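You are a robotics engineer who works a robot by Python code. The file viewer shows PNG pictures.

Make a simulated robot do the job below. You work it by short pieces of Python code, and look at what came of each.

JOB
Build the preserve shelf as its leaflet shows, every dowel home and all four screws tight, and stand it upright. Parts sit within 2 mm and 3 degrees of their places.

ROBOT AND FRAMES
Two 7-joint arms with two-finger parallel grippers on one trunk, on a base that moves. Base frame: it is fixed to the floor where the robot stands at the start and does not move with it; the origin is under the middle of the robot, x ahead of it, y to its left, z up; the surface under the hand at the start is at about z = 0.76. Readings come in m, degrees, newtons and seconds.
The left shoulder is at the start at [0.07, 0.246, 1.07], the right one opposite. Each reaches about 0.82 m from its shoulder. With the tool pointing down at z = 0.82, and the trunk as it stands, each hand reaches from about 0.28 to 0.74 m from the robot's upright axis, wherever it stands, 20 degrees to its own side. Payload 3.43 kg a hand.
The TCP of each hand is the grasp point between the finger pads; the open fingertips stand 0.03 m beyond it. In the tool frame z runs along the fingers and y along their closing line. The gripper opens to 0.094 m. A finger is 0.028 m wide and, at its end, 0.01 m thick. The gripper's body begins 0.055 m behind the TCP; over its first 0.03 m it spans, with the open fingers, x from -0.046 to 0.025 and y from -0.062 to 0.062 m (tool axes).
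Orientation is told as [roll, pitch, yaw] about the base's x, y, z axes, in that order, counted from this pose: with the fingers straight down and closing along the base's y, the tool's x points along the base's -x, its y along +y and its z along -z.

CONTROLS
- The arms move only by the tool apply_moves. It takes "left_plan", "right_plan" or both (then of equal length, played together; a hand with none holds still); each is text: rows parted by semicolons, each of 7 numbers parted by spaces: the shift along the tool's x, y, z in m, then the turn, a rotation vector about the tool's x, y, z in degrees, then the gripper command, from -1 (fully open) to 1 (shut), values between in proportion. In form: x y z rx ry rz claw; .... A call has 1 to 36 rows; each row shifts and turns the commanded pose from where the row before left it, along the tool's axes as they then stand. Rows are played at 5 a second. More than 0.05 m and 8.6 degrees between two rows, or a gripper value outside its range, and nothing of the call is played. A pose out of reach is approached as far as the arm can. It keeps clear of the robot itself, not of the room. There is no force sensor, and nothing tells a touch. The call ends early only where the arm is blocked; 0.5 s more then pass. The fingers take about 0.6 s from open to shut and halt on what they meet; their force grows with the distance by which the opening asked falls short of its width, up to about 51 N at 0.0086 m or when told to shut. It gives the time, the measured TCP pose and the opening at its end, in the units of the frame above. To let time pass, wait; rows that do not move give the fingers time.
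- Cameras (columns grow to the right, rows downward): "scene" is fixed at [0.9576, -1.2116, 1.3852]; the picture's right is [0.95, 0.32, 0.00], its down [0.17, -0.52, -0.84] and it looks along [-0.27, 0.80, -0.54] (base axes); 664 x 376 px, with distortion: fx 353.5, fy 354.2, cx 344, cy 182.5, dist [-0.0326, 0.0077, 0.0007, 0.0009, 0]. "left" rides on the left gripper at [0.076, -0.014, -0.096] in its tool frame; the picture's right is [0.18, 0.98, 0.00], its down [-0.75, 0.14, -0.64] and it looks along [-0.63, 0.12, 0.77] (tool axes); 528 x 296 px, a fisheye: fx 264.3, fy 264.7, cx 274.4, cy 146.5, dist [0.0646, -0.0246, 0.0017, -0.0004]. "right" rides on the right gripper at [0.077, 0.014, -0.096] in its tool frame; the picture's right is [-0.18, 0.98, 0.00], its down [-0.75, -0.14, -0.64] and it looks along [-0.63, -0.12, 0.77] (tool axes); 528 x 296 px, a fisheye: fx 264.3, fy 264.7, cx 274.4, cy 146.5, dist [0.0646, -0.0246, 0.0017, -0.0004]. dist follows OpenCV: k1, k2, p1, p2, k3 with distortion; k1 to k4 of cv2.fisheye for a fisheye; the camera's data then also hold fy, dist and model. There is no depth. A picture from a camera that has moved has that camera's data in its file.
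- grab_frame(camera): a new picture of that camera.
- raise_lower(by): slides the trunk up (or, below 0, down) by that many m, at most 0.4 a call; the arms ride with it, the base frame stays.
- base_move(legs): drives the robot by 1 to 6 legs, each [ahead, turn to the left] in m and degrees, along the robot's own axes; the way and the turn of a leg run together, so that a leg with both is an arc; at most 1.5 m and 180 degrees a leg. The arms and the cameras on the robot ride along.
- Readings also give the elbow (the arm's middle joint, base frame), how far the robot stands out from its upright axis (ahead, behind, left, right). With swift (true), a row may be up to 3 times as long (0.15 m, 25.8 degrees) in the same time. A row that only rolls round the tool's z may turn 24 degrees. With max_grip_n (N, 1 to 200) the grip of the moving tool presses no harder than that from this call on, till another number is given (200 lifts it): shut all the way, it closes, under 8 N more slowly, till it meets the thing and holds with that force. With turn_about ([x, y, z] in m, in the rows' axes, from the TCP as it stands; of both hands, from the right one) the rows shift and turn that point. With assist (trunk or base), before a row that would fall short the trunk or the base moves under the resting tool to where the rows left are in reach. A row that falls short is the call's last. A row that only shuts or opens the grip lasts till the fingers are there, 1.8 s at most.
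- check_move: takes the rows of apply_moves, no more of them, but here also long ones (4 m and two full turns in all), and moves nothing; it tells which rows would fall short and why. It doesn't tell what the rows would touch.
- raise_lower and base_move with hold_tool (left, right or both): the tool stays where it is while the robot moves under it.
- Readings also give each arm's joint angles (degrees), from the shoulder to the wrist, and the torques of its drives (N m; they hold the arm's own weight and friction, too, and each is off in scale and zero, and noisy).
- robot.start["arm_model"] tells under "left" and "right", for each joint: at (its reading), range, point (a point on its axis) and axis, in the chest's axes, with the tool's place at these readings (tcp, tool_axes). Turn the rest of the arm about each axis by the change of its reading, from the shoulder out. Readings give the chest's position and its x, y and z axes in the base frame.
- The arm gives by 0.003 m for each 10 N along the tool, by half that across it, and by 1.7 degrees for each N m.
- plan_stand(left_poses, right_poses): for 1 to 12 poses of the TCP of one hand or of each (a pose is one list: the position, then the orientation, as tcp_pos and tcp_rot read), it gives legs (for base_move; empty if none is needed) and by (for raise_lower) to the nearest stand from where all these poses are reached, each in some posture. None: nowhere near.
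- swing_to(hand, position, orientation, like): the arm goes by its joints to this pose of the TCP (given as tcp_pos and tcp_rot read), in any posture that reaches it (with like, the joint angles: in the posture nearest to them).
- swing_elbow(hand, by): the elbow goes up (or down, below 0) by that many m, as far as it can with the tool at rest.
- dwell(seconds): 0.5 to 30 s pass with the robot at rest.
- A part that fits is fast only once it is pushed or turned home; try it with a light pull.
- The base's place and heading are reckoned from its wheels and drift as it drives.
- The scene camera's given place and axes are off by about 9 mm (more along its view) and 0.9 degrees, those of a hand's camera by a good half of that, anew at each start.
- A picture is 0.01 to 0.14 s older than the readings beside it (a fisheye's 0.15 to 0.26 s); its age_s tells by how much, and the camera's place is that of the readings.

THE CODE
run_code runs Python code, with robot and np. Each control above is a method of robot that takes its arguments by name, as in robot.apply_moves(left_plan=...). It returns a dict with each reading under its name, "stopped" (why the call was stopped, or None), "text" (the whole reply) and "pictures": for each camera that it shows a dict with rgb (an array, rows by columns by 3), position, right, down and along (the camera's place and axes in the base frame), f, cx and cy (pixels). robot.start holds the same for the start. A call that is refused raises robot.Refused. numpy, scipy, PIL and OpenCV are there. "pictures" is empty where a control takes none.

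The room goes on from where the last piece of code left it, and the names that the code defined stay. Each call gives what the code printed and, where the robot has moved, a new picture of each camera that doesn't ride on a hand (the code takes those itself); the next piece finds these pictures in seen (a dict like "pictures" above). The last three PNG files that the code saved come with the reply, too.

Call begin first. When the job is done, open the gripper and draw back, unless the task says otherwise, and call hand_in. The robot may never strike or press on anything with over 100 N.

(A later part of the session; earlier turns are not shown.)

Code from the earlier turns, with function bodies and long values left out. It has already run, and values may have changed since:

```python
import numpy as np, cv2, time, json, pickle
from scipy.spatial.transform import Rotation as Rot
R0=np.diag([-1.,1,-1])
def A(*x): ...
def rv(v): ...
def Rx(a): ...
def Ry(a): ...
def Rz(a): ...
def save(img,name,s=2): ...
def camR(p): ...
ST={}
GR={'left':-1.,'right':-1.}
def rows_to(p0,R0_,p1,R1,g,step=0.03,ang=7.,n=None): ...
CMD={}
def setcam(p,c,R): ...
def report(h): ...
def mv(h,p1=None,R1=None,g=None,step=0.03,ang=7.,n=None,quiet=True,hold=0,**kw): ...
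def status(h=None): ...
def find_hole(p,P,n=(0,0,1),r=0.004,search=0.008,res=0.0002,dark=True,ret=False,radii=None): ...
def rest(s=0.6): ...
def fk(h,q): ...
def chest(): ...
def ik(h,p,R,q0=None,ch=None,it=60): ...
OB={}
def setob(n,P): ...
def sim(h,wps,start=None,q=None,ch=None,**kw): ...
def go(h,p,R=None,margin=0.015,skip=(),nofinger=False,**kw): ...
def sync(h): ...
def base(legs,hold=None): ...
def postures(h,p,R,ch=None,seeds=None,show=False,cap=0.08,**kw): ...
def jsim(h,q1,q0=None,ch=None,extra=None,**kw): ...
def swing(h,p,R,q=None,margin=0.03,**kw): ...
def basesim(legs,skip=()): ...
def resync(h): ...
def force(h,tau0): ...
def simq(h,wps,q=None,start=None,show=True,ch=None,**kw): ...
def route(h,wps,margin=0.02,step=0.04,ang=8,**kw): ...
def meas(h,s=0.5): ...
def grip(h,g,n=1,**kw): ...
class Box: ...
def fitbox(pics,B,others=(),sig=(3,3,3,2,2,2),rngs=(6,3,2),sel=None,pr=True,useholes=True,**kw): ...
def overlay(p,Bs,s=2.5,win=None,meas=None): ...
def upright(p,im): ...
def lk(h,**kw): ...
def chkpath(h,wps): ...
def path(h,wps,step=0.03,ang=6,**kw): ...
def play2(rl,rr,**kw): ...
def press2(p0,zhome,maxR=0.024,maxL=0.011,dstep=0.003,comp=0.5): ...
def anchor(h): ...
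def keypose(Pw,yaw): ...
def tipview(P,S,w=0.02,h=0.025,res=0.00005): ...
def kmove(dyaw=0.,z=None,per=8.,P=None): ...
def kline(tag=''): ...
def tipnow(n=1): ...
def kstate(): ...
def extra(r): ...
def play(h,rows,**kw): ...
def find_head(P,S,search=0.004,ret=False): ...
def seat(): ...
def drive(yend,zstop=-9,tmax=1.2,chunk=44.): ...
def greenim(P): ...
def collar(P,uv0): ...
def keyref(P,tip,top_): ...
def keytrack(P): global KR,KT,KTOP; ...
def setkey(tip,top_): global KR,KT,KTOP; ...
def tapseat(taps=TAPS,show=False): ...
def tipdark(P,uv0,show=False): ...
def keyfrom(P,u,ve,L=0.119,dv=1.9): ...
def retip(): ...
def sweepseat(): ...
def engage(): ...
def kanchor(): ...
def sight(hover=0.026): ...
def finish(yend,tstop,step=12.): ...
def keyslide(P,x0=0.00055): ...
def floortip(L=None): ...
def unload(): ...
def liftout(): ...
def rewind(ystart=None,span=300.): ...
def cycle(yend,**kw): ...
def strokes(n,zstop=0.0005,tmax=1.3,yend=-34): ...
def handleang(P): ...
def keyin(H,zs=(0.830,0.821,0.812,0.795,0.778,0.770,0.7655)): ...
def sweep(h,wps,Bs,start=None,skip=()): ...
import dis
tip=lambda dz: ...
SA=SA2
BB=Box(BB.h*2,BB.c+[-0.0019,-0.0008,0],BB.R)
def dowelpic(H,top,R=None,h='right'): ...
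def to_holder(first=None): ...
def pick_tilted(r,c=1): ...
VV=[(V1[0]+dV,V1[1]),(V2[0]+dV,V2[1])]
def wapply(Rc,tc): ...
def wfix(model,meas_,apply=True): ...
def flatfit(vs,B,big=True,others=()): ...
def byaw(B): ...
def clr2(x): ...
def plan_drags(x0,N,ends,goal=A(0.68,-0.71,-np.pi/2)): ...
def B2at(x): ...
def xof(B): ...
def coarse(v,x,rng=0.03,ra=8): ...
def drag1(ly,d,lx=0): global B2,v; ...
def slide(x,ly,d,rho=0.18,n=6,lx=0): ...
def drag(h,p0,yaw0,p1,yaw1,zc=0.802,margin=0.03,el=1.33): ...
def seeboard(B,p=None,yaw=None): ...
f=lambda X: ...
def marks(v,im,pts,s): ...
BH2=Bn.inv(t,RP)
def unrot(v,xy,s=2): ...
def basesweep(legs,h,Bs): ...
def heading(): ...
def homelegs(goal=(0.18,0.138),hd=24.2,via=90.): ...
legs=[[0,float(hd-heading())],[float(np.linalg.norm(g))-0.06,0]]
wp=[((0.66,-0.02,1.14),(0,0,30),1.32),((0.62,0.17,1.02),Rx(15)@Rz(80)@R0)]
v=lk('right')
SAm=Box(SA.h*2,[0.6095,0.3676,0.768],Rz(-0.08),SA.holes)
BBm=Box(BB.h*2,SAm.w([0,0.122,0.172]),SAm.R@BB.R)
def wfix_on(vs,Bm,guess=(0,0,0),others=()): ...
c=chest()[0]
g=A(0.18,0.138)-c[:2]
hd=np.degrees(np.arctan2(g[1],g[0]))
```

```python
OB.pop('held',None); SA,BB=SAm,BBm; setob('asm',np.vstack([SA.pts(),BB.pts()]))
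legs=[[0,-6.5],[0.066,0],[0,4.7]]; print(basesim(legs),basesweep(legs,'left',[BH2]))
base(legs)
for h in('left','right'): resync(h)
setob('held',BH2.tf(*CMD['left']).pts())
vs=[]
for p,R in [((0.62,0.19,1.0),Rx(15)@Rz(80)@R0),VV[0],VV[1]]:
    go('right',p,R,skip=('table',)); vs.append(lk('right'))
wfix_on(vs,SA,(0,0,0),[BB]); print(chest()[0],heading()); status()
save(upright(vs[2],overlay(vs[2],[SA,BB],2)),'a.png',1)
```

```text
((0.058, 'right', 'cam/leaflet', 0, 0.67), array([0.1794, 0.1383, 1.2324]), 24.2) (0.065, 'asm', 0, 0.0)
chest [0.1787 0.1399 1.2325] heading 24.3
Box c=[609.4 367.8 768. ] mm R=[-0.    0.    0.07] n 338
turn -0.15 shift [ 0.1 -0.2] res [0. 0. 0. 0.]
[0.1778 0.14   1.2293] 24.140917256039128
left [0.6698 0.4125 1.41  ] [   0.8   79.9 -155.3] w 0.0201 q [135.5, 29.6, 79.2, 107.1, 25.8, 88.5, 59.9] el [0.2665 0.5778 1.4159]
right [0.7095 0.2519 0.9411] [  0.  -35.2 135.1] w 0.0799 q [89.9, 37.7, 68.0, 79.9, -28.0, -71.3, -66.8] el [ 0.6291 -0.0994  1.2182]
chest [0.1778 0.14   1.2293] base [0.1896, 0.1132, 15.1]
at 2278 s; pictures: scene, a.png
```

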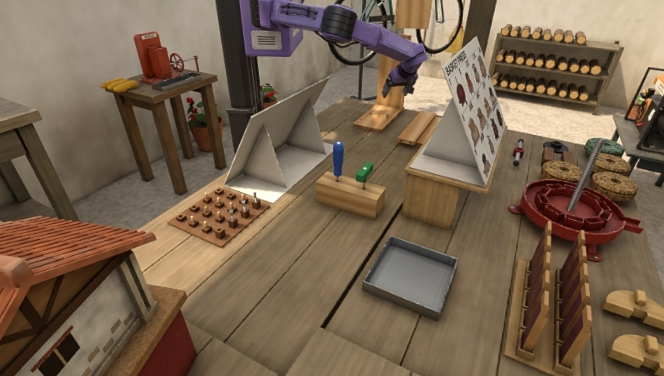

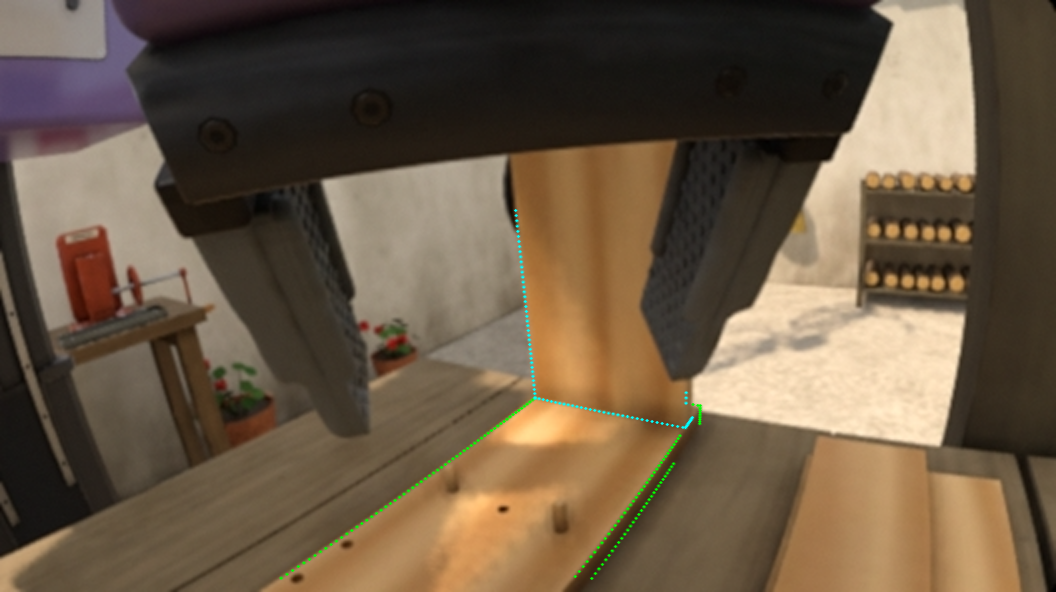

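```python
src='''
def stand_target(S,y,dz,x=0,size=(0.13,0.016,0.328)): return Box(size,S.w([x,y,0.008+dz+size[2]/2]),S.R)
def toolfor2(Bh,Bw): R=Bw.R@Bh.R.T; return Bw.c-R@Bh.c,R
def camfix(v,S,others=(),sig=(1.5,1.5,1.5,0.25,0.25,0.25)):
    Sn=fitbox([v],S,others,sig=sig,rngs=(4,2),pr=False); Rc=S.R@Sn.R.T; tc=S.c-Rc@Sn.c; w=dict(v)
    setcam(w,Rc@v['position']+tc,Rc@camR(v)); w['occ']=[b.tf(tc,Rc) for b in v['occ']]; w['dcam']=np.round((Sn.c-S.c)*1e3,1); return w
def rel(S,B,y,x=0,pr=True):
    e=(S.l(B.w([0,0,-B.h[2]]))-[x,y,0.008])*1e3; a=Rot.from_matrix(S.R.T@B.R).as_rotvec(degrees=True)
    if pr: print('end rel mm',np.round(e,2),'deg',np.round(a,2))
    return e,a
def see2(S,B,poses,others=(),h='right',sb=(2,2,1.5,0.4,0.4,0.5),skip=('table',)):
    vs=[]
    for p,R in poses:
        if np.linalg.norm(CMD[h][0]-p)>1e-3: go(h,p,R,skip=skip)
        vs.append(camfix(lk(h),S,list(others)+[B]))
    print('cam shifts',[v['dcam'] for v in vs])
    return fitbox(vs,B,list(others)+[S],sig=sb,useholes=False),vs
def moveto(h,B,Bt,k=1.,**kw):
    Rc=rv(k*Rot.from_matrix(Bt.R@B.R.T).as_rotvec(degrees=True)); e=B.w([0,0,-B.h[2]]); et=Bt.w([0,0,-Bt.h[2]]); t,R=CMD[h]
    mv(h,et+Rc@(t-e),Rc@R,**kw); return Box(B.h*2,et+Rc@(B.c-e),Rc@B.R)
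'''
exec(src); open('lib24.py','w').write(src)
BH=Box((0.13,0.016,0.328),BH2.c,BH2.R@np.c_[[1,0,0],[0,0,1],[0,-1,0]]); print(BH.tf(*CMD['left']))
t1,R1=toolfor2(BH,stand_target(SA,-0.018,0.035)); print(t1,R1[:,2])
OB.pop('held',None)
wp=[((0.64,0.34,1.38),R1),((0.60,0.335,1.20),R1),(t1,R1)]
print(simq('left',wp)); sweep('left',wp,[BH]); print(chkpath('left',wp))
```

```text
Box c=[ 693.5  422.6 1305.2] mm R=[-0.14  0.12 23.94]
[0.5839 0.3499 1.079 ] [ 0.9849 -0.0026 -0.1733]
[0.64 0.34 1.38] (0.228, 'finger/post', 0, 0.25) 0.0 [127.  37.  88. 120.  30.  70.  61.]  el [0.26 0.61 1.38]
[0.6   0.335 1.2  ] (0.111, 'body/asm', 0, 1.0) 0.0 [115.  39.  70. 139.  -8.  82.  80.]  el [0.28 0.63 1.32]
[0.584 0.35  1.079] (0.073, 'body/asm', 0, 1.0) 0.0 [102.  37.  55. 137. -37.  88.  88.]  el [0.3  0.63 1.26]
((0.073, 'body/asm', 0, 1.0), 0, np.float64(5.167357221797545))
  held: {'asm': 0.075}
  held: {}
  held: {'table': 0.051, 'asm': 0.035, 'z': 0.051}
every row is in reach
at 2278 s; pictures: scene
```

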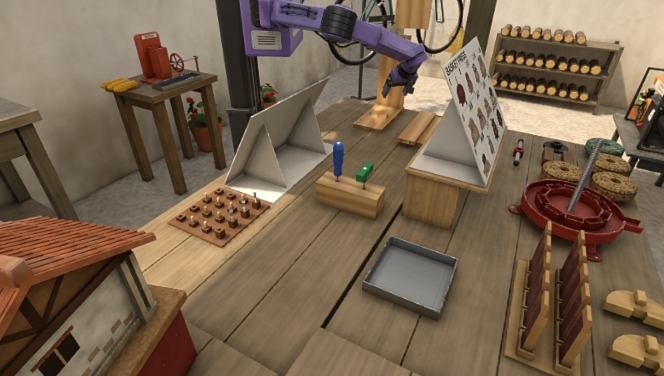

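```python
wp=[((0.65,0.35,1.38),R1),((0.63,0.35,1.20),R1),(t1+[0,0,0.02],R1),(t1,R1)]
print(chkpath('left',wp)); path('left',wp,step=0.02,ang=4); anchor('left'); status('left')
t1,R1=toolfor2(BH,stand_target(SA,-0.018,0.026)); mv('left',t1,R1,step=0.005)
B=BH.tf(*CMD['left']); setob('held',B.pts())
B,vs=see2(SA,B,[VV[1],VV[0]],[BB]); rel(SA,B,-0.018)
save(upright(vs[0],overlay(vs[0],[SA,B,BB],2)),'a.png',1); save(upright(vs[1],overlay(vs[1],[SA,B,BB],2)),'b.png',1)
```

```text
every row is in reach
left [0.5823 0.3492 1.0795] [ -0.4  79.8 179.5] w 0.0201 q [99.0, 38.6, 57.4, 137.7, -37.2, 87.1, 85.9] el [0.2941 0.6395 1.2526]
chest [0.1776 0.1401 1.2293] base [0.1896, 0.1132, 15.1]
cam shifts [array([ 0.1, -0.3,  0.2]), array([-0.4,  0.1,  0.2])]
fit dx [ 8.33 -6.26 -2.58  2.27  4.37  2.6 ] sd [0.36 0.39 0.37 0.24 0.2  0.15] n 179 holes 0 med 0.22
end rel mm [-4.31 -0.05 24.02] deg [2.27 4.37 2.6 ]
at 2288 s; pictures: scene, a.png, b.png
```

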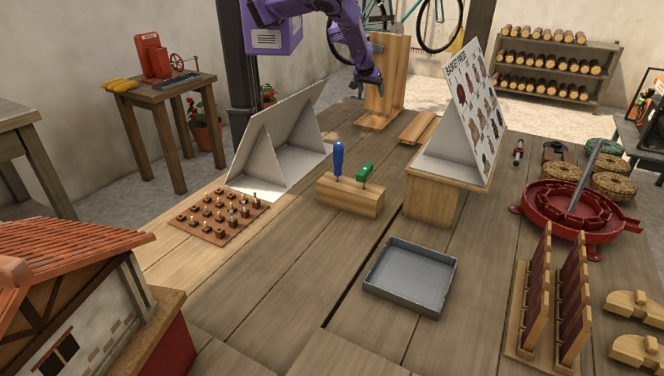

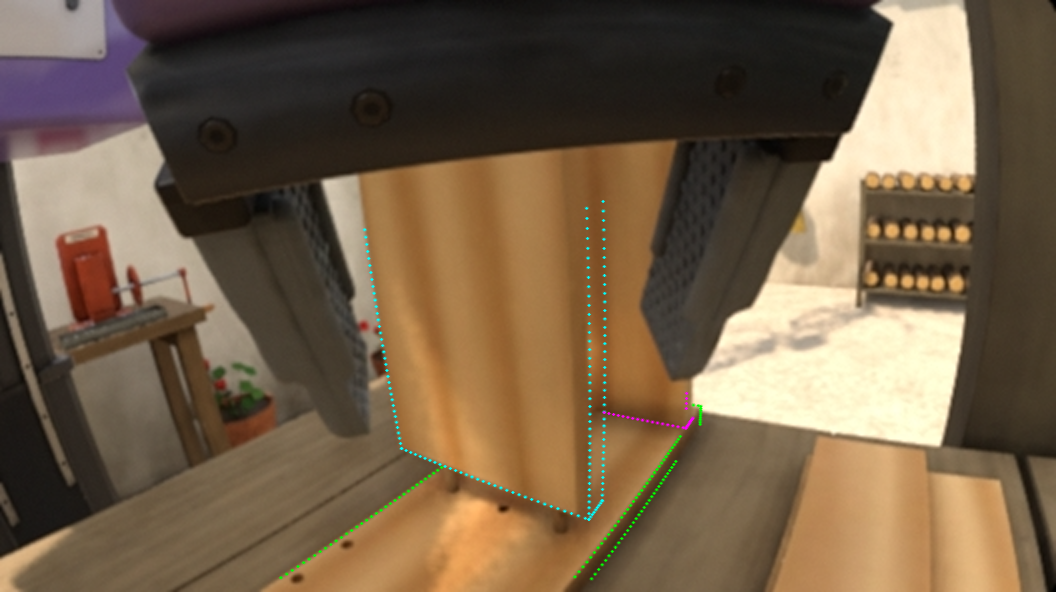

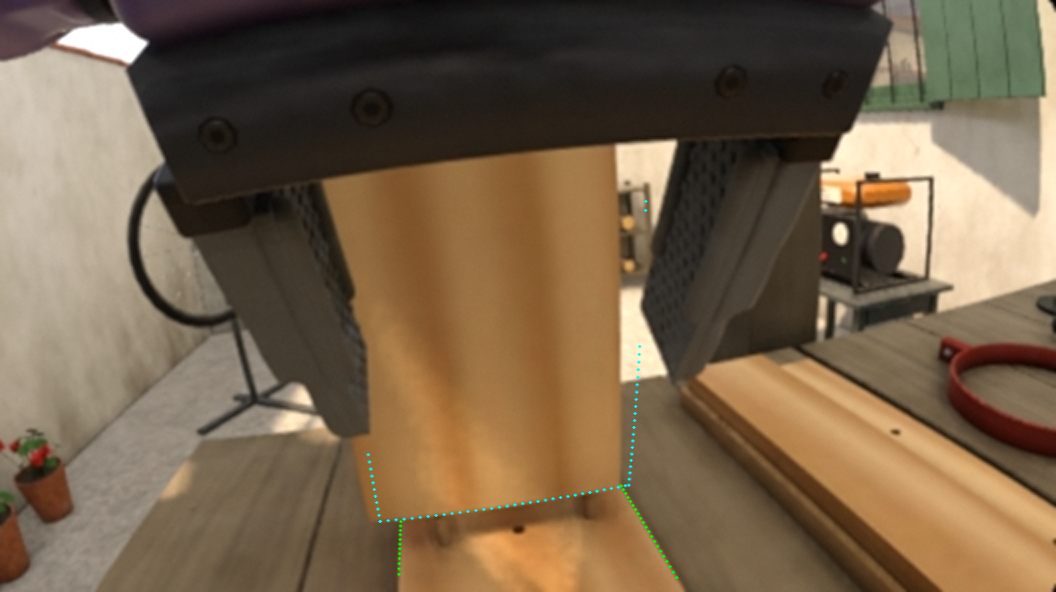

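```python
tL=CMD['left'][0]; B0=BH.tf(*CMD['left']); best=[]
for a in(0,1,2,3):
    g=Box(B0.h*2,tL+Ry(a)@(B0.c-tL),Ry(a)@B0.R)
    Bf=fitbox(vs,g,[BB,SA],sig=(2,1,1.5,0.2,0.5,0.3),useholes=False); rel(SA,Bf,-0.018); best.append(Bf)
B=best[2]
save(upright(vs[0],overlay(vs[0],[SA,B,BB],2)),'a.png',1); save(upright(vs[1],overlay(vs[1],[SA,B,BB],2)),'b.png',1)
vl=lk('left'); Bl=fitbox([vl],B0,sig=(2,2,2,2,2,2),useholes=False); print(Bl); save(upright(vl,overlay(vl,[B0],2)),'c.png',1)
```

```text
fit dx [ 8.27 -6.27 -2.45  2.22  4.31  2.54] sd [0.37 0.39 0.37 0.24 0.2  0.15] n 179 holes 0 med 0.23
end rel mm [-4.18 -0.2  24.14] deg [2.22 4.31 2.54]
fit dx [-2.19  0.68 -2.47  0.08  1.13 -0.21] sd [0.12 0.19 0.16 0.11 0.07 0.08] n 217 holes 0 med 0.13
end rel mm [-10.11   0.91  23.21] deg [ 0.08  2.13 -0.21]
fit dx [-0.37  0.68 -2.08  0.08  0.13 -0.22] sd [0.12 0.19 0.16 0.11 0.07 0.08] n 217 holes 0 med 0.13
end rel mm [-10.11   0.91  23.21] deg [ 0.08  2.13 -0.22]
fit dx [ 1.47  0.68 -1.71  0.08 -0.87 -0.22] sd [0.12 0.19 0.16 0.11 0.07 0.08] n 217 holes 0 med 0.13
end rel mm [-10.11   0.91  23.21] deg [ 0.08  2.13 -0.21]
fit dx [ 0.08 -0.23  2.25 -0.85 -0.76  0.08] sd [1.12 1.13 0.66 0.23 0.42 0.67] n 28 holes 0 med 0.32
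Box c=[609.5 349.4 968.3] mm R=[-0.85 -0.76  0.01]
at 2288 s; pictures: scene, a.png, b.png, c.png
```

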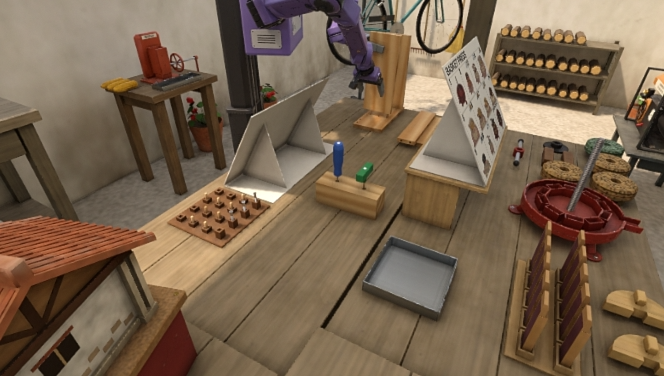

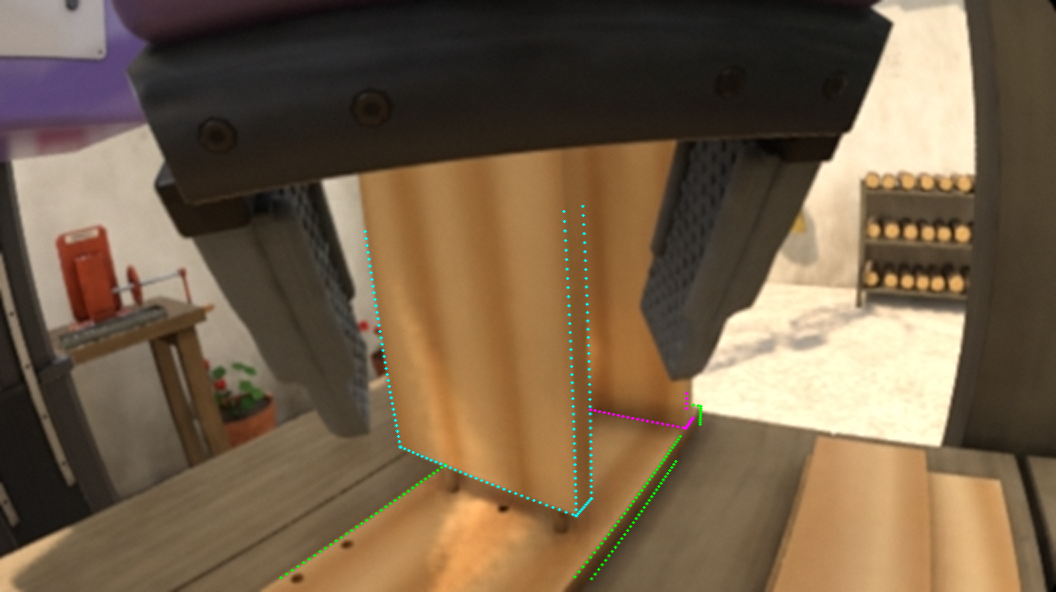

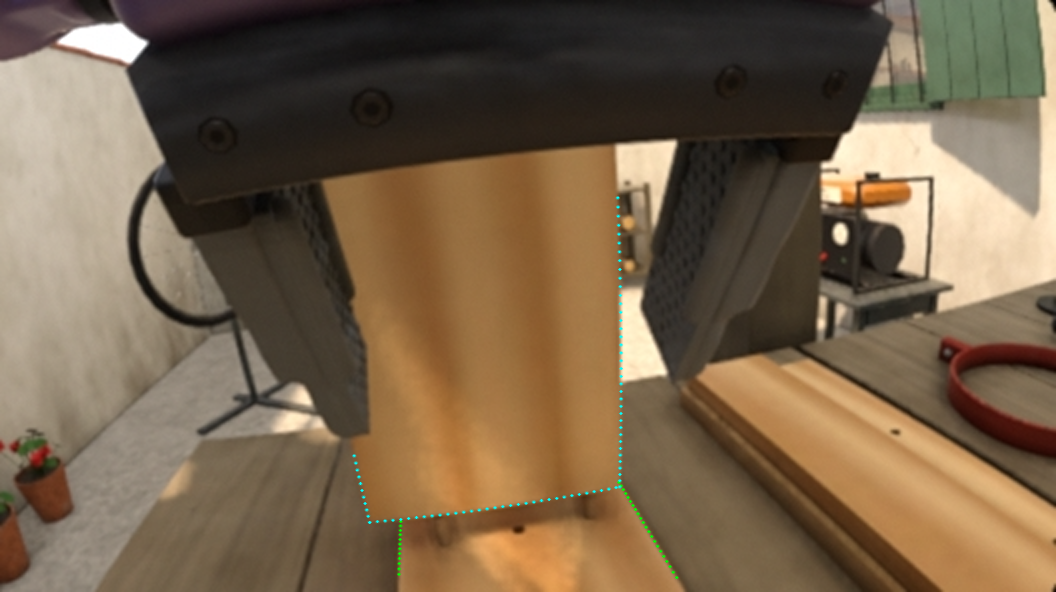

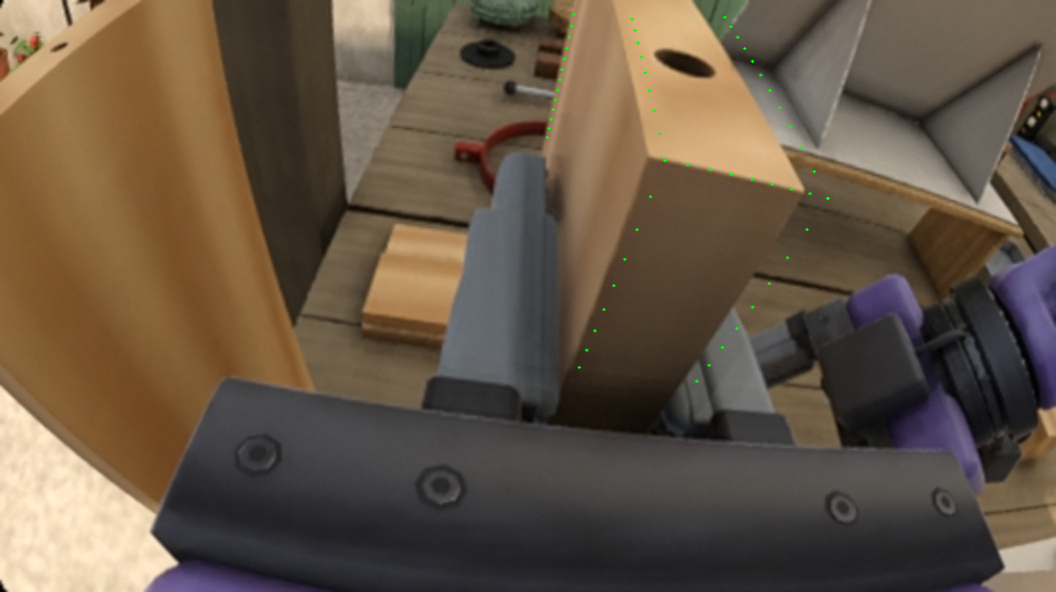

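```python
B=moveto('left',B,stand_target(SA,-0.018,0.0235),step=0.003,ang=0.6)
B,vs=see2(SA,B,[VV[0],VV[1]],[BB],sb=(2,1,1.5,0.2,0.5,0.3)); e,a=rel(SA,B,-0.018)
B=moveto('left',B,stand_target(SA,-0.018,0.022),step=0.002,ang=0.6)
B,vs=see2(SA,B,[VV[1],VV[0]],[BB],sb=(1,1,1,0.2,0.3,0.3)); e,a=rel(SA,B,-0.018)
save(upright(vs[0],overlay(vs[0],[SA,B,BB],4,win=(150,0,400,150))),'a.png',1); save(upright(vs[1],overlay(vs[1],[SA,B,BB],4,win=(150,0,400,150))),'b.png',1)
```

```text
cam shifts [array([-0.6,  0. ,  0.4]), array([-1.1, -0.3,  0.9])]
fit dx [-0.15  0.4  -0.12  0.03  0.21  0.26] sd [0.13 0.19 0.15 0.1  0.07 0.07] n 218 holes 0 med 0.11
end rel mm [-0.76  0.48 23.38] deg [0.03 0.21 0.26]
cam shifts [array([-1. , -0.3,  0.9]), array([-0.4, -0.1, -0.1])]
fit dx [-0.37  0.1  -0.37 -0.4  -0.36 -0.2 ] sd [0.19 0.28 0.16 0.14 0.09 0.07] n 213 holes 0 med 0.10
end rel mm [ 0.64 -1.06 21.64] deg [-0.4  -0.36 -0.2 ]
at 2297 s; pictures: scene, a.png, b.png
```

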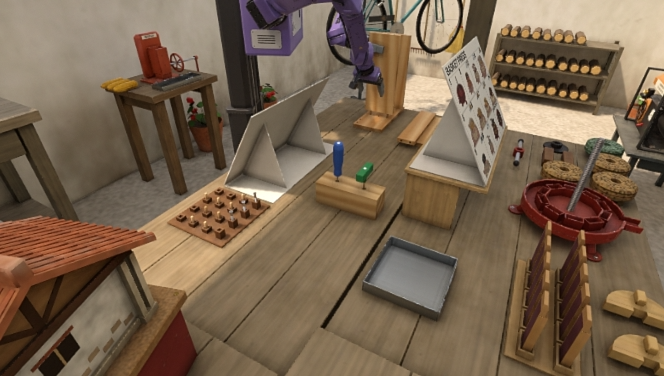

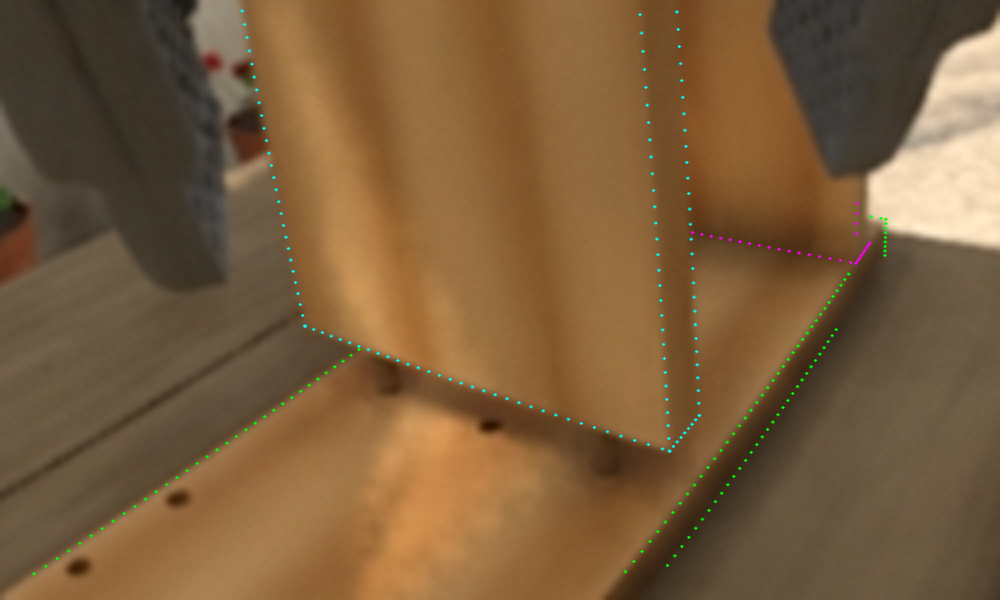

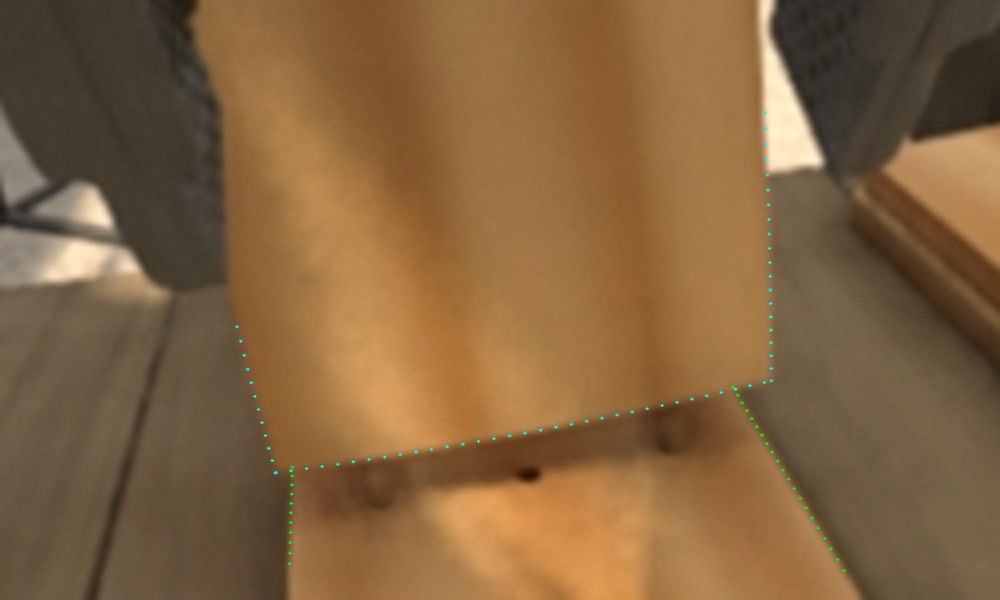

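```python
def shift(h,B,d,**kw):
    mv(h,CMD[h][0]+d,**kw); return Box(B.h*2,B.c+d,B.R)
for k in range(3):
    B=shift('left',B,-SA.R@A(e[0]*0.8,e[1]*0.8,e[2]-21.)*1e-3,step=0.002)
    B,vs=see2(SA,B,[VV[0],VV[1]] if k%2==0 else [VV[1],VV[0]],[BB],sb=(1,1,1,0.2,0.3,0.3)); e,a=rel(SA,B,-0.018)
    if np.hypot(e[0],e[1])<0.6: break
pL=CMD['left'][0].copy(); zc=e[2]*1e-3; t0,_=meas('left'); tau=A(ST['left_joint torques'])
if np.hypot(e[0],e[1])<0.8:
    for d in(0.004,0.008,0.012):
        mv('left',pL-[0,0,d],step=0.0012); t,R=meas('left'); print('cmd gap %.1f real gap %.1f'%((zc-d)*1e3,(zc+t[2]-t0[2])*1e3),np.round((t-CMD['left'][0])[:2]*1e3,1),np.round(force('left',tau),1))
        if t[2]-CMD['left'][0][2]>0.004: break
    g=Box(B.h*2,B.c+[0,0,t[2]-t0[2]],B.R); B,vs=see2(SA,g,[CMD['right']],[BB],sb=(1,1,2,0.2,0.3,0.3)); rel(SA,B,-0.018)
    save(upright(vs[0],overlay(vs[0],[SA,B,BB],4,win=(150,0,400,150))),'a.png',1)
```

```text
cam shifts [array([-0.7, -0.3,  0.1]), array([-1.1, -0.5,  0.7])]
fit dx [ 0.39 -0.61  0.45  0.02 -0.07 -0.09] sd [0.13 0.19 0.16 0.11 0.07 0.08] n 217 holes 0 med 0.15
end rel mm [ 0.73 -0.77 21.45] deg [-0.38 -0.43 -0.29]
cam shifts [array([-0.9, -0.5,  0.6]), array([-0.8,  0. ,  1.3])]
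fit dx [0.15 0.21 0.3  0.05 0.09 0.05] sd [0.15 0.21 0.15 0.11 0.08 0.08] n 218 holes 0 med 0.13
end rel mm [ 0.05  0.21 21.3 ] deg [-0.33 -0.34 -0.23]
cmd gap 17.3 real gap 17.5 [0.1 0.7] [ 1.5 -1.9 -1.2]
cmd gap 13.3 real gap 16.6 [-1. -0.] [ 1.  -0.6  7. ]
left at [0.5812 0.3483 1.0602] [ -0.2  82.7 179.7] err mm [-1.3 -2.4  5.2] deg [ 0.1 -0.4  0.1] w 0.0201
cmd gap 9.3 real gap 15.0 [-1.3 -1.1] [ 0.5  0.1 13.2]
cam shifts [array([-0.7, -0.1,  0.4])]
fit dx [ 0.03  0.31 -1.31  0.03 -0.07  0.08] sd [0.27 0.45 0.26 0.18 0.11 0.2 ] n 76 holes 0 med 0.08
end rel mm [ 0.26  0.6  13.7 ] deg [-0.3  -0.41 -0.16]
at 2310 s; pictures: scene, a.png
```

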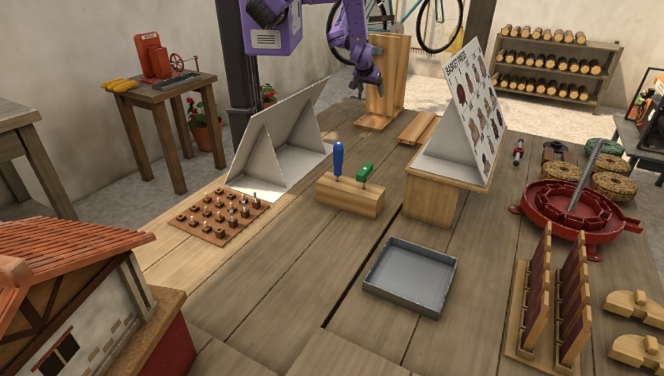

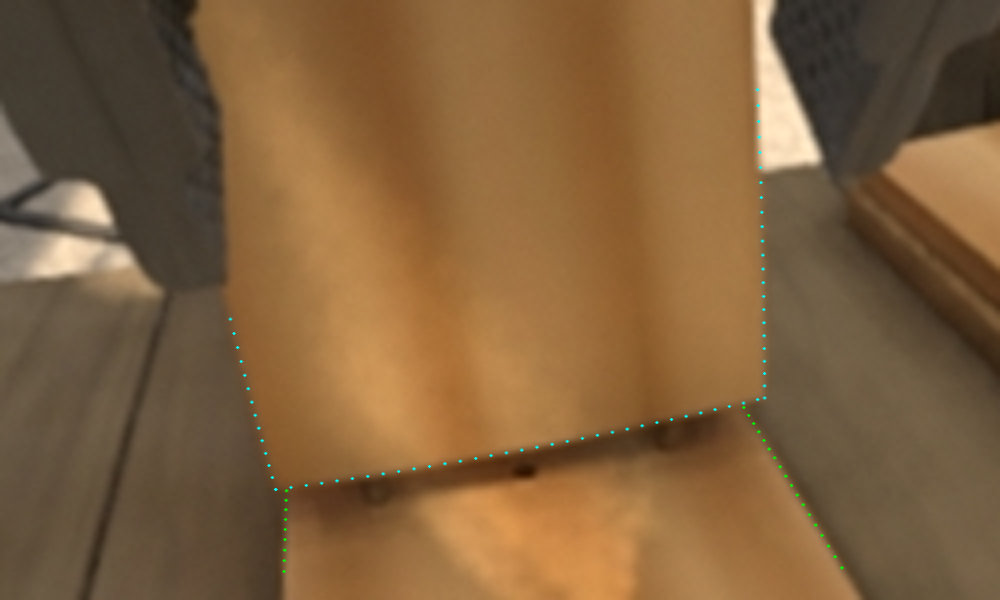

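```python
def brief(f):
    out=[]; 
    for i in dis.get_instructions(f):
        if i.starts_line: out.append('\n')
        if i.opname.startswith(('LOAD_FAST','LOAD_GLOBAL','LOAD_CONST','LOAD_DEREF','LOAD_SMALL','LOAD_ATTR')): out.append(str(i.argrepr or i.argval).replace(' + NULL','').replace('NULL + ','').replace('NULL|self + ','.').replace(' + NULL|self','')[:30])
        elif i.opname.startswith('STORE'): out.append('=>'+str(i.argrepr))
        elif i.opname in('BINARY_OP','COMPARE_OP'): out.append(i.argrepr)
        elif i.opname=='BINARY_SUBSCR': out.append('[]')
        elif i.opname.startswith('CALL'): out.append('()')
    print(' '.join(out))
brief(press2); brief(play2); brief(kmove); brief(keypose)
setob('held',B.pts())
Tp=B.w([0,0,0.164]); print(Tp)
for y in(60,75,90):
    R=Rz(y)@R0; print(y,simq('right',[((0.63,0.20,1.05),Rx(15)@R),((0.63,0.22,1.18),R,1.38),(Tp+[0,0,0.05],R),(Tp+[0,0,0.036],R)],show=(y==90)),sim('right',[(Tp+[0,0,0.016],R)],skip=('held','asm'),start=(Tp+[0,0,0.036],R)))
```

```text
CMD 'right' [] 1 [] =>R mv 'right' p0 (0, 0, 0.002) + 0.01 ('step',) () rest 0.5 () A ST 'right_joint torques' [] () =>tR A ST 'left_joint torques' [] () =>tL 
 CMD 'left' [] =>l0, RL p0 2 [] =>z np zeros|self 2 () =>lat =>hist =>log 0 =>moved 0 =>dl None =>t00 
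 
 z, dstep -= =>z A p0 0 [] lat 0 [] - p0 1 [] lat 1 [] - z () =>tgt min dl dstep + moved, maxL + () =>dl l0 0 0 dl - =>tl 
 play2 rows_to CMD 'left' [] tl RL GR 'left' [] () 'n' 1 () rows_to CMD 'right' [] tgt R GR 'right' [] () 'n' 1 () () =>r tgt R CMD 'right' => tl RL CMD 'left' => 
 r 'stopped' [] sync 'left' () sync 'right' () print log () 
 pose 'right' () 0 [] =>t t00 t 2 [] t00 =>t00 t 2 [] z - =>err hist append|self t 2 [] () max 0 t00 t 2 [] - () =>moved 
 lat, comp np clip|self t None 2 p0 None 2 - -0.002 0.002 () * np abs|self t None 2 p0 None 2 - () 0.001 > * + =>lat 
 log append|self '%.1f/%.0fmm/%.0f+%.0fN' t 2 [] zhome - 1000.0 * err 1000.0 * force 'right' tR () 2 [] force 'left' tL () 2 [] % () 
 err dstep + maxR 0.001 + bool(>) t 2 [] zhome 0.0018 + bool(<) len hist () 3 bool(>) abs hist -3 [] hist -1 [] - () 0.0004 bool(<) 
 
 meas 'right' () =>t =>_ print ' ' join|self log () () print 'end over home %.1f mm' t 2 [] zhome - 1000.0 * % () 
 l0 0 0 max 0 t00 t 2 [] - () - =>tl A p0 0 [] p0 1 [] t 2 [] 0.001 + () =>tgt 
 play2 rows_to CMD 'left' [] tl RL GR 'left' [] () 'n' 5 () rows_to CMD 'right' [] tgt R GR 'right' [] () 'n' 5 () () tgt R CMD 'right' => tl RL CMD 'left' => 
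 mv 'right' tgt (0, 0, 0.025) + () t 2 [] zhome -

 
 max len rl () len rr () () =>n, rl 0 6 * GR 'left' [] + n len rl () - * + =>rl, rr 0 6 * GR 'right' [] + n len rr () - * + =>rr 
 upd robot apply_moves () txt rl () txt rr () ('left_plan', 'right_plan') kw () () =>r, r 'text' [] ST 'text' => 
 r 'stopped' [] print 'STOPPED' r 'stopped' [] () 
 r

 
 z KS 'z' [] z =>z1 A KS 'P' [] None 2 KS 'z' [] () () =>P0 A P KS 'P' [] P None 2 z1 () () =>P1 
 max 1 int np ceil|self abs dyaw () per / () () int np ceil|self np linalg norm|self P1, P0 - () 0.004 / () () () =>n =>rows CMD 'right' [] =>cur 
 range 1 n 1 + () =>i 
 keypose P0, P1 P0 - i * n / + KS 'yaw' [] dyaw, i * n / - () =>nx, rows rows_to cur nx 1 () 'n' 1 () += =>rows, nx =>cur 
 
 play 'right' rows () =>r, cur CMD 'right' => KS update|self KS 'yaw' [] dyaw - z1, P1 ('yaw', 'z', 'P') () 
 r 'stopped' [] sync 'right' () RuntimeError r 'stopped' [] ()

 
 Rz yaw () R0 @ KR T @ =>R A Pw () R KT @ - R
[0.6074 0.3519 1.1177]
60 ((0.008, 'finger/held', 0, 1.0), 0.0558, np.float64(1.0)) ((0.024, 'finger/other finger', 0, 1.0), 0.0, array([137.,   2.,  49.,  86., -13., -80.,  42.]))
75 ((0.006, 'finger/held', 0, 1.0), 0.0558, np.float64(1.0)) ((0.025, 'finger/other finger', 0, 1.0), 0.0522, array([ 162.,  -22.,   19.,  100., -163.,   57.,  120.]))
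[0.63 0.2  1.05] (0.065, 'body/other body', 0, 0.2) 0.0001 [ 160.  -22.    4.  122. -137.   46.   71.]  el [0.4  0.09 1.47]
[0.63 0.22 1.18] (0.086, 'finger/other body', 0, 0.5) 0.0436 [ 169.  -22.    3.  109. -163.   71.   84.]  el [0.37 0.08 1.49]
[0.607 0.352 1.168] (0.02, 'finger/held', 0, 1.0) 0.0558 [ 166.  -22.   18.   99. -163.   62.  104.]  el [0.38 0.09 1.48]
[0.607 0.352 1.154] (0.006, 'finger/held', 0, 1.0) 0.0542 [ 164.  -22.   19.  100. -163.   60.  104.]  el [0.38 0.09 1.48]
90 ((0.006, 'finger/held', 0, 1.0), 0.0558, np.float64(1.0)) ((0.025, 'finger/other finger', 0, 1.0), 0.0522, array([ 162.,  -22.,   19.,  100., -163.,   57.,  105.]))
at 2310 s; pictures: none, as the robot has not moved
```

```python
status('right')
R=Rz(80)@R0
for el in(1.25,1.30):
    print(simq('right',[(VV[0][0],VV[0][1],el),((0.63,0.21,0.99),R,1.28),((0.63,0.23,1.18),R,1.36),(Tp+[0,0,0.06],R,1.37),(Tp+[0,0,0.04],R)]))
```

```text
right [0.6037 0.2386 0.9338] [ -0.3 -34.8  90. ] w 0.0799 q [133.0, 1.3, 11.8, 122.9, -75.8, 25.0, 5.0] el [0.5547 0.0367 1.4077]
chest [0.1767 0.1389 1.2326] base [0.1896, 0.1132, 15.1]
[0.606 0.239 0.935] (0.064, 'body/other body', 0, 1.0) 0.0 [133.   2.  12. 123. -77.  25.   6.] [ 123.   29.   26.  123.   37.    6. -118.] el [ 0.6  -0.08  1.35]
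[0.63 0.21 0.99] (0.056, 'body/other finger', 0, 1.0) 0.0 [148. -22.  10. 113.  34. -39. -46.] [148. -22.  10. 113.  34. -39. -46.] el [0.45 0.11 1.44]
[0.63 0.23 1.18] (0.055, 'body/other finger', 0, 0.12) 0.0 [168. -11.  16. 105.  28. -72. -21.] [168. -11.  16. 105.  28. -72. -21.] el [0.39 0.03 1.5 ]
[0.607 0.352 1.178] (0.03, 'finger/held', 0, 1.0) 0.0 [158. -22.  23.  83.  34. -80.  -7.] [158. -22.  23.  83.  34. -80.  -7.] el [0.41 0.1  1.47]
[0.607 0.352 1.158] (0.01, 'finger/held', 0, 1.0) 0.0 [156. -22.  24.  85.  31. -76.  -8.]  el [0.41 0.1  1.46]
((0.01, 'finger/held', 0, 1.0), 0, np.float64(1.0))
[0.606 0.239 0.935] (0.064, 'body/other body', 0, 1.0) 0.0 [133.   2.  12. 123. -77.  25.   6.] [ 123.   29.   26.  123.   37.    6. -118.] el [ 0.6  -0.08  1.35]
[0.63 0.21 0.99] (0.056, 'body/other finger', 0, 1.0) 0.0 [148. -22.  10. 113.  34. -39. -46.] [148. -22.  10. 113.  34. -39. -46.] el [0.45 0.11 1.44]
[0.63 0.23 1.18] (0.055, 'body/other finger', 0, 0.12) 0.0 [168. -11.  16. 105.  28. -72. -21.] [168. -11.  16. 105.  28. -72. -21.] el [0.39 0.03 1.5 ]
[0.607 0.352 1.178] (0.03, 'finger/held', 0, 1.0) 0.0 [158. -22.  23.  83.  34. -80.  -7.] [158. -22.  23.  83.  34. -80.  -7.] el [0.41 0.1  1.47]
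[0.607 0.352 1.158] (0.01, 'finger/held', 0, 1.0) 0.0 [156. -22.  24.  85.  31. -76.  -8.]  el [0.41 0.1  1.46]
((0.01, 'finger/held', 0, 1.0), 0, np.float64(1.0))
at 2310 s; pictures: none, as the robot has not moved
```

```python
grip('right',1,1)
pa=A(0.68,0.13,1.03); Ra=Rz(110)@R0
print(simq('right',[(VV[1][0]+[0,-0.04,0.02],VV[1][1]),(pa,Ra)]))
route('right',[(VV[1][0]+[0,-0.04,0.02],VV[1][1])],step=0.03,ang=6); status('right')
route('right',[(pa,Ra)],step=0.03,ang=6); status('right')
for s in sorted(postures('right',pa,Ra,seeds=[ST['right_joint angles']]),key=lambda s:s[4][1])[::3]: print('   ',np.round(s[1]),'cl %.3f %s'%s[2],'jm %.0f'%s[3],'el',np.round(s[4],2))
```

```text
[0.71  0.212 0.961] (0.082, 'finger/held', 0, 0.17) 0.0001 [ 123.   -0.   -1.   86. -159.   69.   22.]  el [0.58 0.05 1.37]
[0.68 0.13 1.03] (0.122, 'body/held', 0, 0.17) 0.0 [ 151.  -22.   -6.  115. -158.   48.   60.]  el [0.44 0.1  1.45]
((0.082, 'finger/held', 0, 0.17), 0.0001, np.float64(1.091498485745376))
right [0.709  0.2124 0.961 ] [ -0.2 -34.7 135.1] w 0.0001 q [122.9, -4.8, -5.7, 86.0, -153.4, 72.1, 17.1] el [0.5691 0.0702 1.365 ]
chest [0.1775 0.1396 1.231 ] base [0.1896, 0.1132, 15.1]
Traceback (most recent call last):
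  File "code211", line 5, in <module>
    route('right',[(pa,Ra)],step=0.03,ang=6); status('right')
    ~~~~~^^^^^^^^^^^^^^^^^^^^^^^^^^^^^^^^^^^
RuntimeError: right hand would fall short: row 1 (row 1: the arm would meet the robot's body; short by 0.029 m and 12.0 degrees; another posture of the arm reaches the last pose; with assist the robot looks for a place from which the rows are in reach)
at 2314 s; pictures: scene
```

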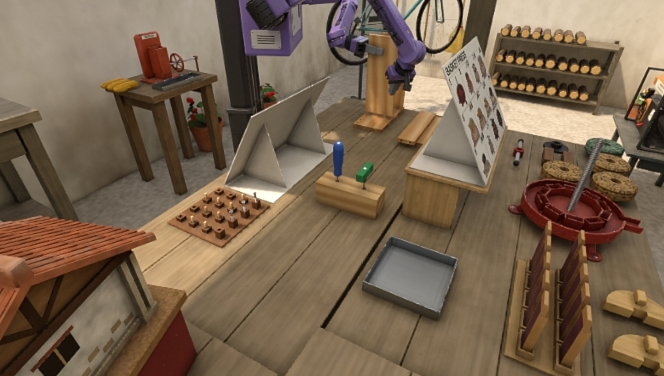

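```python
pv=VV[0][0]+[0.02,-0.04,0.03]
print(simq('right',[(pv,VV[0][1])])); route('right',[(pv,VV[0][1])],step=0.03,ang=6); status('right')
q=ik('right',pv,VV[0][1],[99,51,54,123,-102,-33,22])[0]; print(np.round(q),jsim('right',q))
q0=A(ST['right_joint angles']); c,Rc=chest(); print(np.round([c+Rc@fk('right',q0+(q-q0)*s)[0] for s in np.linspace(0,1,6)],3))
```

```text
[0.626 0.199 0.965] (0.071, 'cam/leaflet', 0, 1.0) 0.0001 [141.  -1.   3. 126. -94.  34.  17.]  el [0.53 0.03 1.44]
((0.071, 'cam/leaflet', 0, 1.0), 0.0001, np.float64(17.80149872847079))
right [0.6262 0.1985 0.9651] [  0. -35.  90.] w 0.0001 q [140.7, -5.8, 1.0, 125.8, -93.3, 39.7, 16.6] el [0.5191 0.0526 1.4363]
chest [0.1775 0.1396 1.2311] base [0.1896, 0.1132, 15.1]
[107.  61.  51. 126. -86. -36.   6.] (0.049, 'body/other body', np.float64(0.61))
[[0.627 0.199 0.965]
 [0.586 0.219 0.94 ]
 [0.563 0.237 0.936]
 [0.563 0.245 0.945]
 [0.586 0.235 0.957]
 [0.626 0.199 0.965]]
at 2317 s; pictures: scene
```

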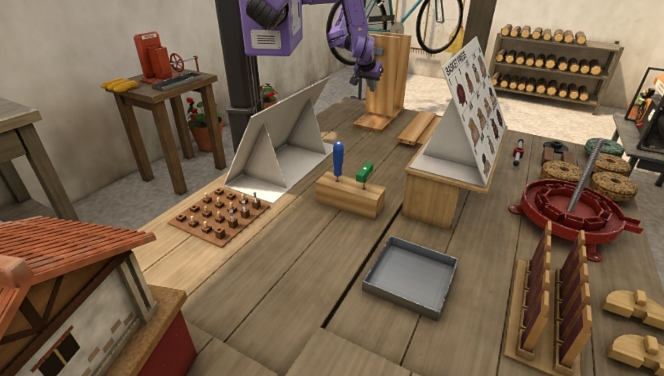

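```python
pv2=pv+[0.02,-0.02,0.02]; go('right',pv2)
q=ik('right',pv2,VV[0][1],[115,52,40,125,-80,-25,0])[0]; print(np.round(q),jsim('right',q))
swing('right',pv2,VV[0][1],q=q,margin=0.04); status('right')
```

```text
[122.  61.  39. 125. -72. -33.  -7.] (0.075, 'cam/leaflet', np.float64(0.44))
right [0.6458 0.1787 0.9864] [  0.  -35.2  90.1] w 0.0001 q [122.0, 60.3, 37.4, 125.1, -72.7, -31.5, -7.5] el [ 0.5752 -0.216   1.2979]
chest [0.1768 0.1386 1.2359] base [0.1896, 0.1132, 15.1]
at 2320 s; pictures: scene
```

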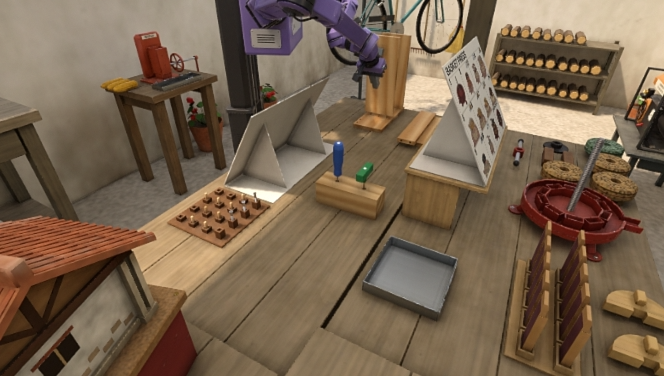

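```python
R=Rz(80)@R0
wp=[((0.65,0.18,1.03),R,1.29),((0.63,0.23,1.19),R,1.36),(Tp+[0,0,0.06],R,1.37)]
print(simq('right',wp)); route('right',wp); anchor('right'); status(); report('left')
v=lk('right'); Bt=Box(B.h*2,B.c,B.R,[(A(x,0,0.164),(0,0,1),r) for x,r in((0.04,0.0036),(0,0.003),(-0.04,0.0036))])
for x in(0.04,-0.04):
    o=find_hole(v,B.w([x,0,0.164]),search=0.006); print(o and (np.round((o['P']-B.w([x,0,0.164]))*1e3,1),round(o['r']*1e3,1),o['s']))
save(overlay(v,[B,BB],2),'a.png',1)
```

```text
[0.65 0.18 1.03] (0.084, 'cam/leaflet', 0, 0.2) 0.0001 [133.  32.  39. 114. -44. -66.  20.] [106.  47.  70. 114. -55. -93.  37.] el [ 0.61 -0.15  1.29]
[0.63 0.23 1.19] (0.096, 'body/other body', 0, 0.14) 0.0 [ 123.   36.   76.  104.  -28. -109.   44.] [ 121.   36.   78.  104.  -28. -111.   46.] el [ 0.6  -0.1   1.36]
[0.607 0.352 1.178] (0.03, 'finger/held', 0, 1.0) 0.0 [ 117.   13.   79.   84.  -29. -108.   47.] [ 119.   12.   77.   84.  -28. -106.   45.] el [0.59 0.02 1.37]
((0.03, 'finger/held', 0, 1.0), 0.0001, np.float64(29.648490835561873))
left [0.5816 0.3491 1.0601] [  0.1  82.5 180. ] w 0.0201 q [95.0, 37.0, 54.6, 135.1, -46.3, 89.9, 87.7] el [0.3031 0.6373 1.2349]
right [0.6069 0.3516 1.1766] [ 0.  0. 80.] w 0.0001 q [122.4, 11.7, 72.9, 83.6, -25.3, -102.8, 41.8] el [0.5827 0.0145 1.3813]
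chest [0.1765 0.1404 1.2314] base [0.1896, 0.1132, 15.1]
left at [0.5816 0.3491 1.0601] [  0.1  82.5 180. ] err mm [-1.  -1.7  5.1] deg [ 0.1 -0.2  0.1] w 0.0201
(array([-1.7, -2.8,  0. ]), np.float64(3.6), 1.3783711194992065)
(array([-1.1, -2.7,  0. ]), np.float64(3.8), 1.1979602575302124)
at 2328 s; pictures: scene, a.png
```

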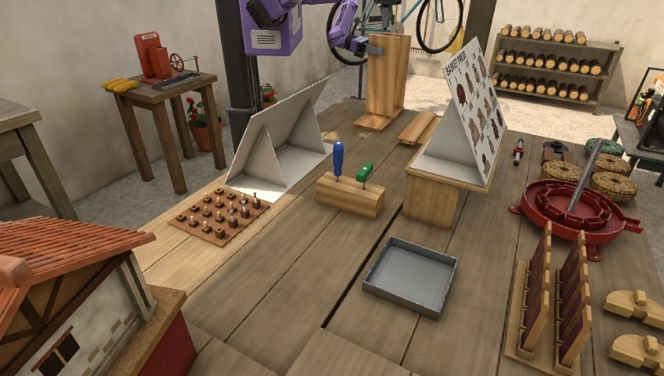

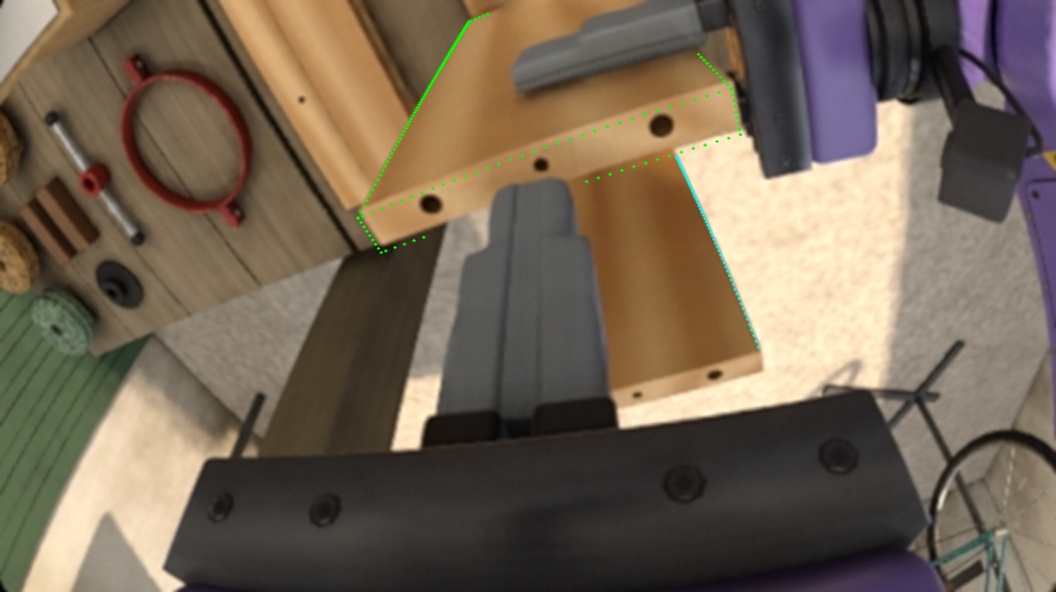

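```python
tL,RL=CMD['left']; e0=B.w([0,0,-0.164]); mv('left',e0+Ry(0.45)@(tL-e0)+[0,0,0.004],Ry(0.45)@RL,n=4)
v=lk('right',free=False); o=[find_hole(v,A(0.6095+x,0.3496,1.1185),search=0.006)['P'] for x in(0.04,-0.04)]; print(np.mean(o,0),o[0]-o[1]); report('left')
r=press2(A(0.609,0.3496,1.1485),1.134); print(r); status()
```

```text
[0.608  0.3503 1.1185] [ 0.0793 -0.0002  0.    ]
left at [0.5824 0.3505 1.0588] [   1.9   82.3 -178.2] err mm [-2.3 -0.2 -0.4] deg [-0.2 -0.4  0.1] w 0.0201
13.4/2mm/4+7N 13.0/4mm/7+12N 9.8/4mm/12+17N 8.4/6mm/13+19N 8.7/9mm/17+24N 8.1/12mm/21+22N 6.2/13mm/26+22N 6.3/16mm/30+22N 5.9/18mm/34+21N 3.6/19mm/39+20N 2.6/21mm/41+21N 0.8/22mm/47+21N
end over home 1.3 mm
0.0013355753427122252
left [0.5823 0.3504 1.0482] [   0.6   82.3 -179.4] w 0.0201 q [93.7, 36.3, 53.9, 133.8, -47.6, 90.0, 88.5] el [0.3056 0.6348 1.2298]
right [0.609  0.3494 1.1614] [ 0.   0.  80.1] w 0.0001 q [121.2, 12.2, 72.0, 85.2, -27.7, -100.1, 41.1] el [0.5849 0.0168 1.3755]
chest [0.1772 0.1398 1.2333] base [0.1896, 0.1132, 15.1]
at 2342 s; pictures: scene
```

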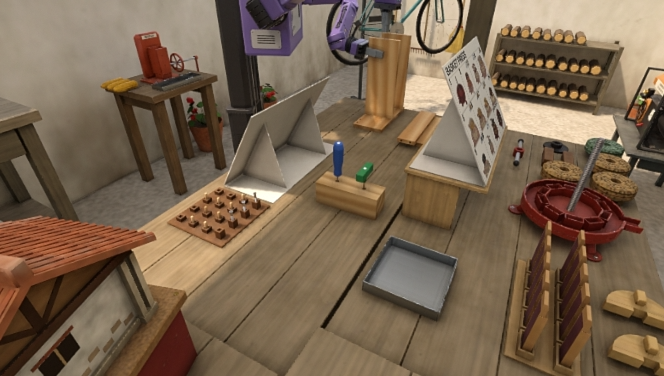

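```python
mv('left',CMD['left'][0]-[0,0,0.001])
def twopress(p0,giveR,giveL,n=9,hold=2):
    "both hands push down from contact together, hold, and ease off"
    R=CMD['right'][1]; mv('right',p0+[0,0,0.002],step=0.01); rest(0.5); tR=A(ST['right_joint torques']); tL=A(ST['left_joint torques']); l0,RL=CMD['left']; zs=[]
    for f in(0.6,0.85,1.0):
        a=p0-[0,0,giveR*f]; b=l0-[0,0,giveL*min(1,f/0.85)]; r=play2(rows_to(*CMD['left'],b,RL,GR['left'],n=5 if f<0.7 else 3),rows_to(*CMD['right'],a,R,GR['right'],n=5 if f<0.7 else 3)); CMD['left']=(b,RL); CMD['right']=(a,R)
        if r['stopped']: sync('left'); sync('right'); raise RuntimeError('stopped')
        t,_=meas('right'); print('z %.1f lat %s force %.0f+%.0f'%(t[2]*1e3,np.round((t-a)[:2]*1e3,1),force('right',tR)[2],force('left',tL)[2]))
    a=A(*p0[:2],t[2]+0.001); play2(rows_to(*CMD['left'],l0,RL,GR['left'],n=5),rows_to(*CMD['right'],a,R,GR['right'],n=5)); CMD['left']=(l0,RL); CMD['right']=(a,R); mv('right',a+[0,0,0.025]); report('right'); report('left')
twopress(A(0.609,0.3496,1.135),0.027,0.012)
```

```text
z 1136.0 lat [-2.6 -1.5] force 32+20
z 1134.8 lat [-3.9 -1.1] force 43+26
STOPPED stopped in row 3 (right hand): the arm was blocked; the commanded pose is now the measured one
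Traceback (most recent call last):
  File "code216", line 10, in <module>
    twopress(A(0.609,0.3496,1.135),0.027,0.012)
    ~~~~~~~~^^^^^^^^^^^^^^^^^^^^^^^^^^^^^^^^^^^
  File "code216", line 7, in twopress
    if r['stopped']: sync('left'); sync('right'); raise RuntimeError('stopped')
                                                  ^^^^^^^^^^^^^^^^^^^^^^^^^^^^^
RuntimeError: stopped
at 2349 s; pictures: scene
```

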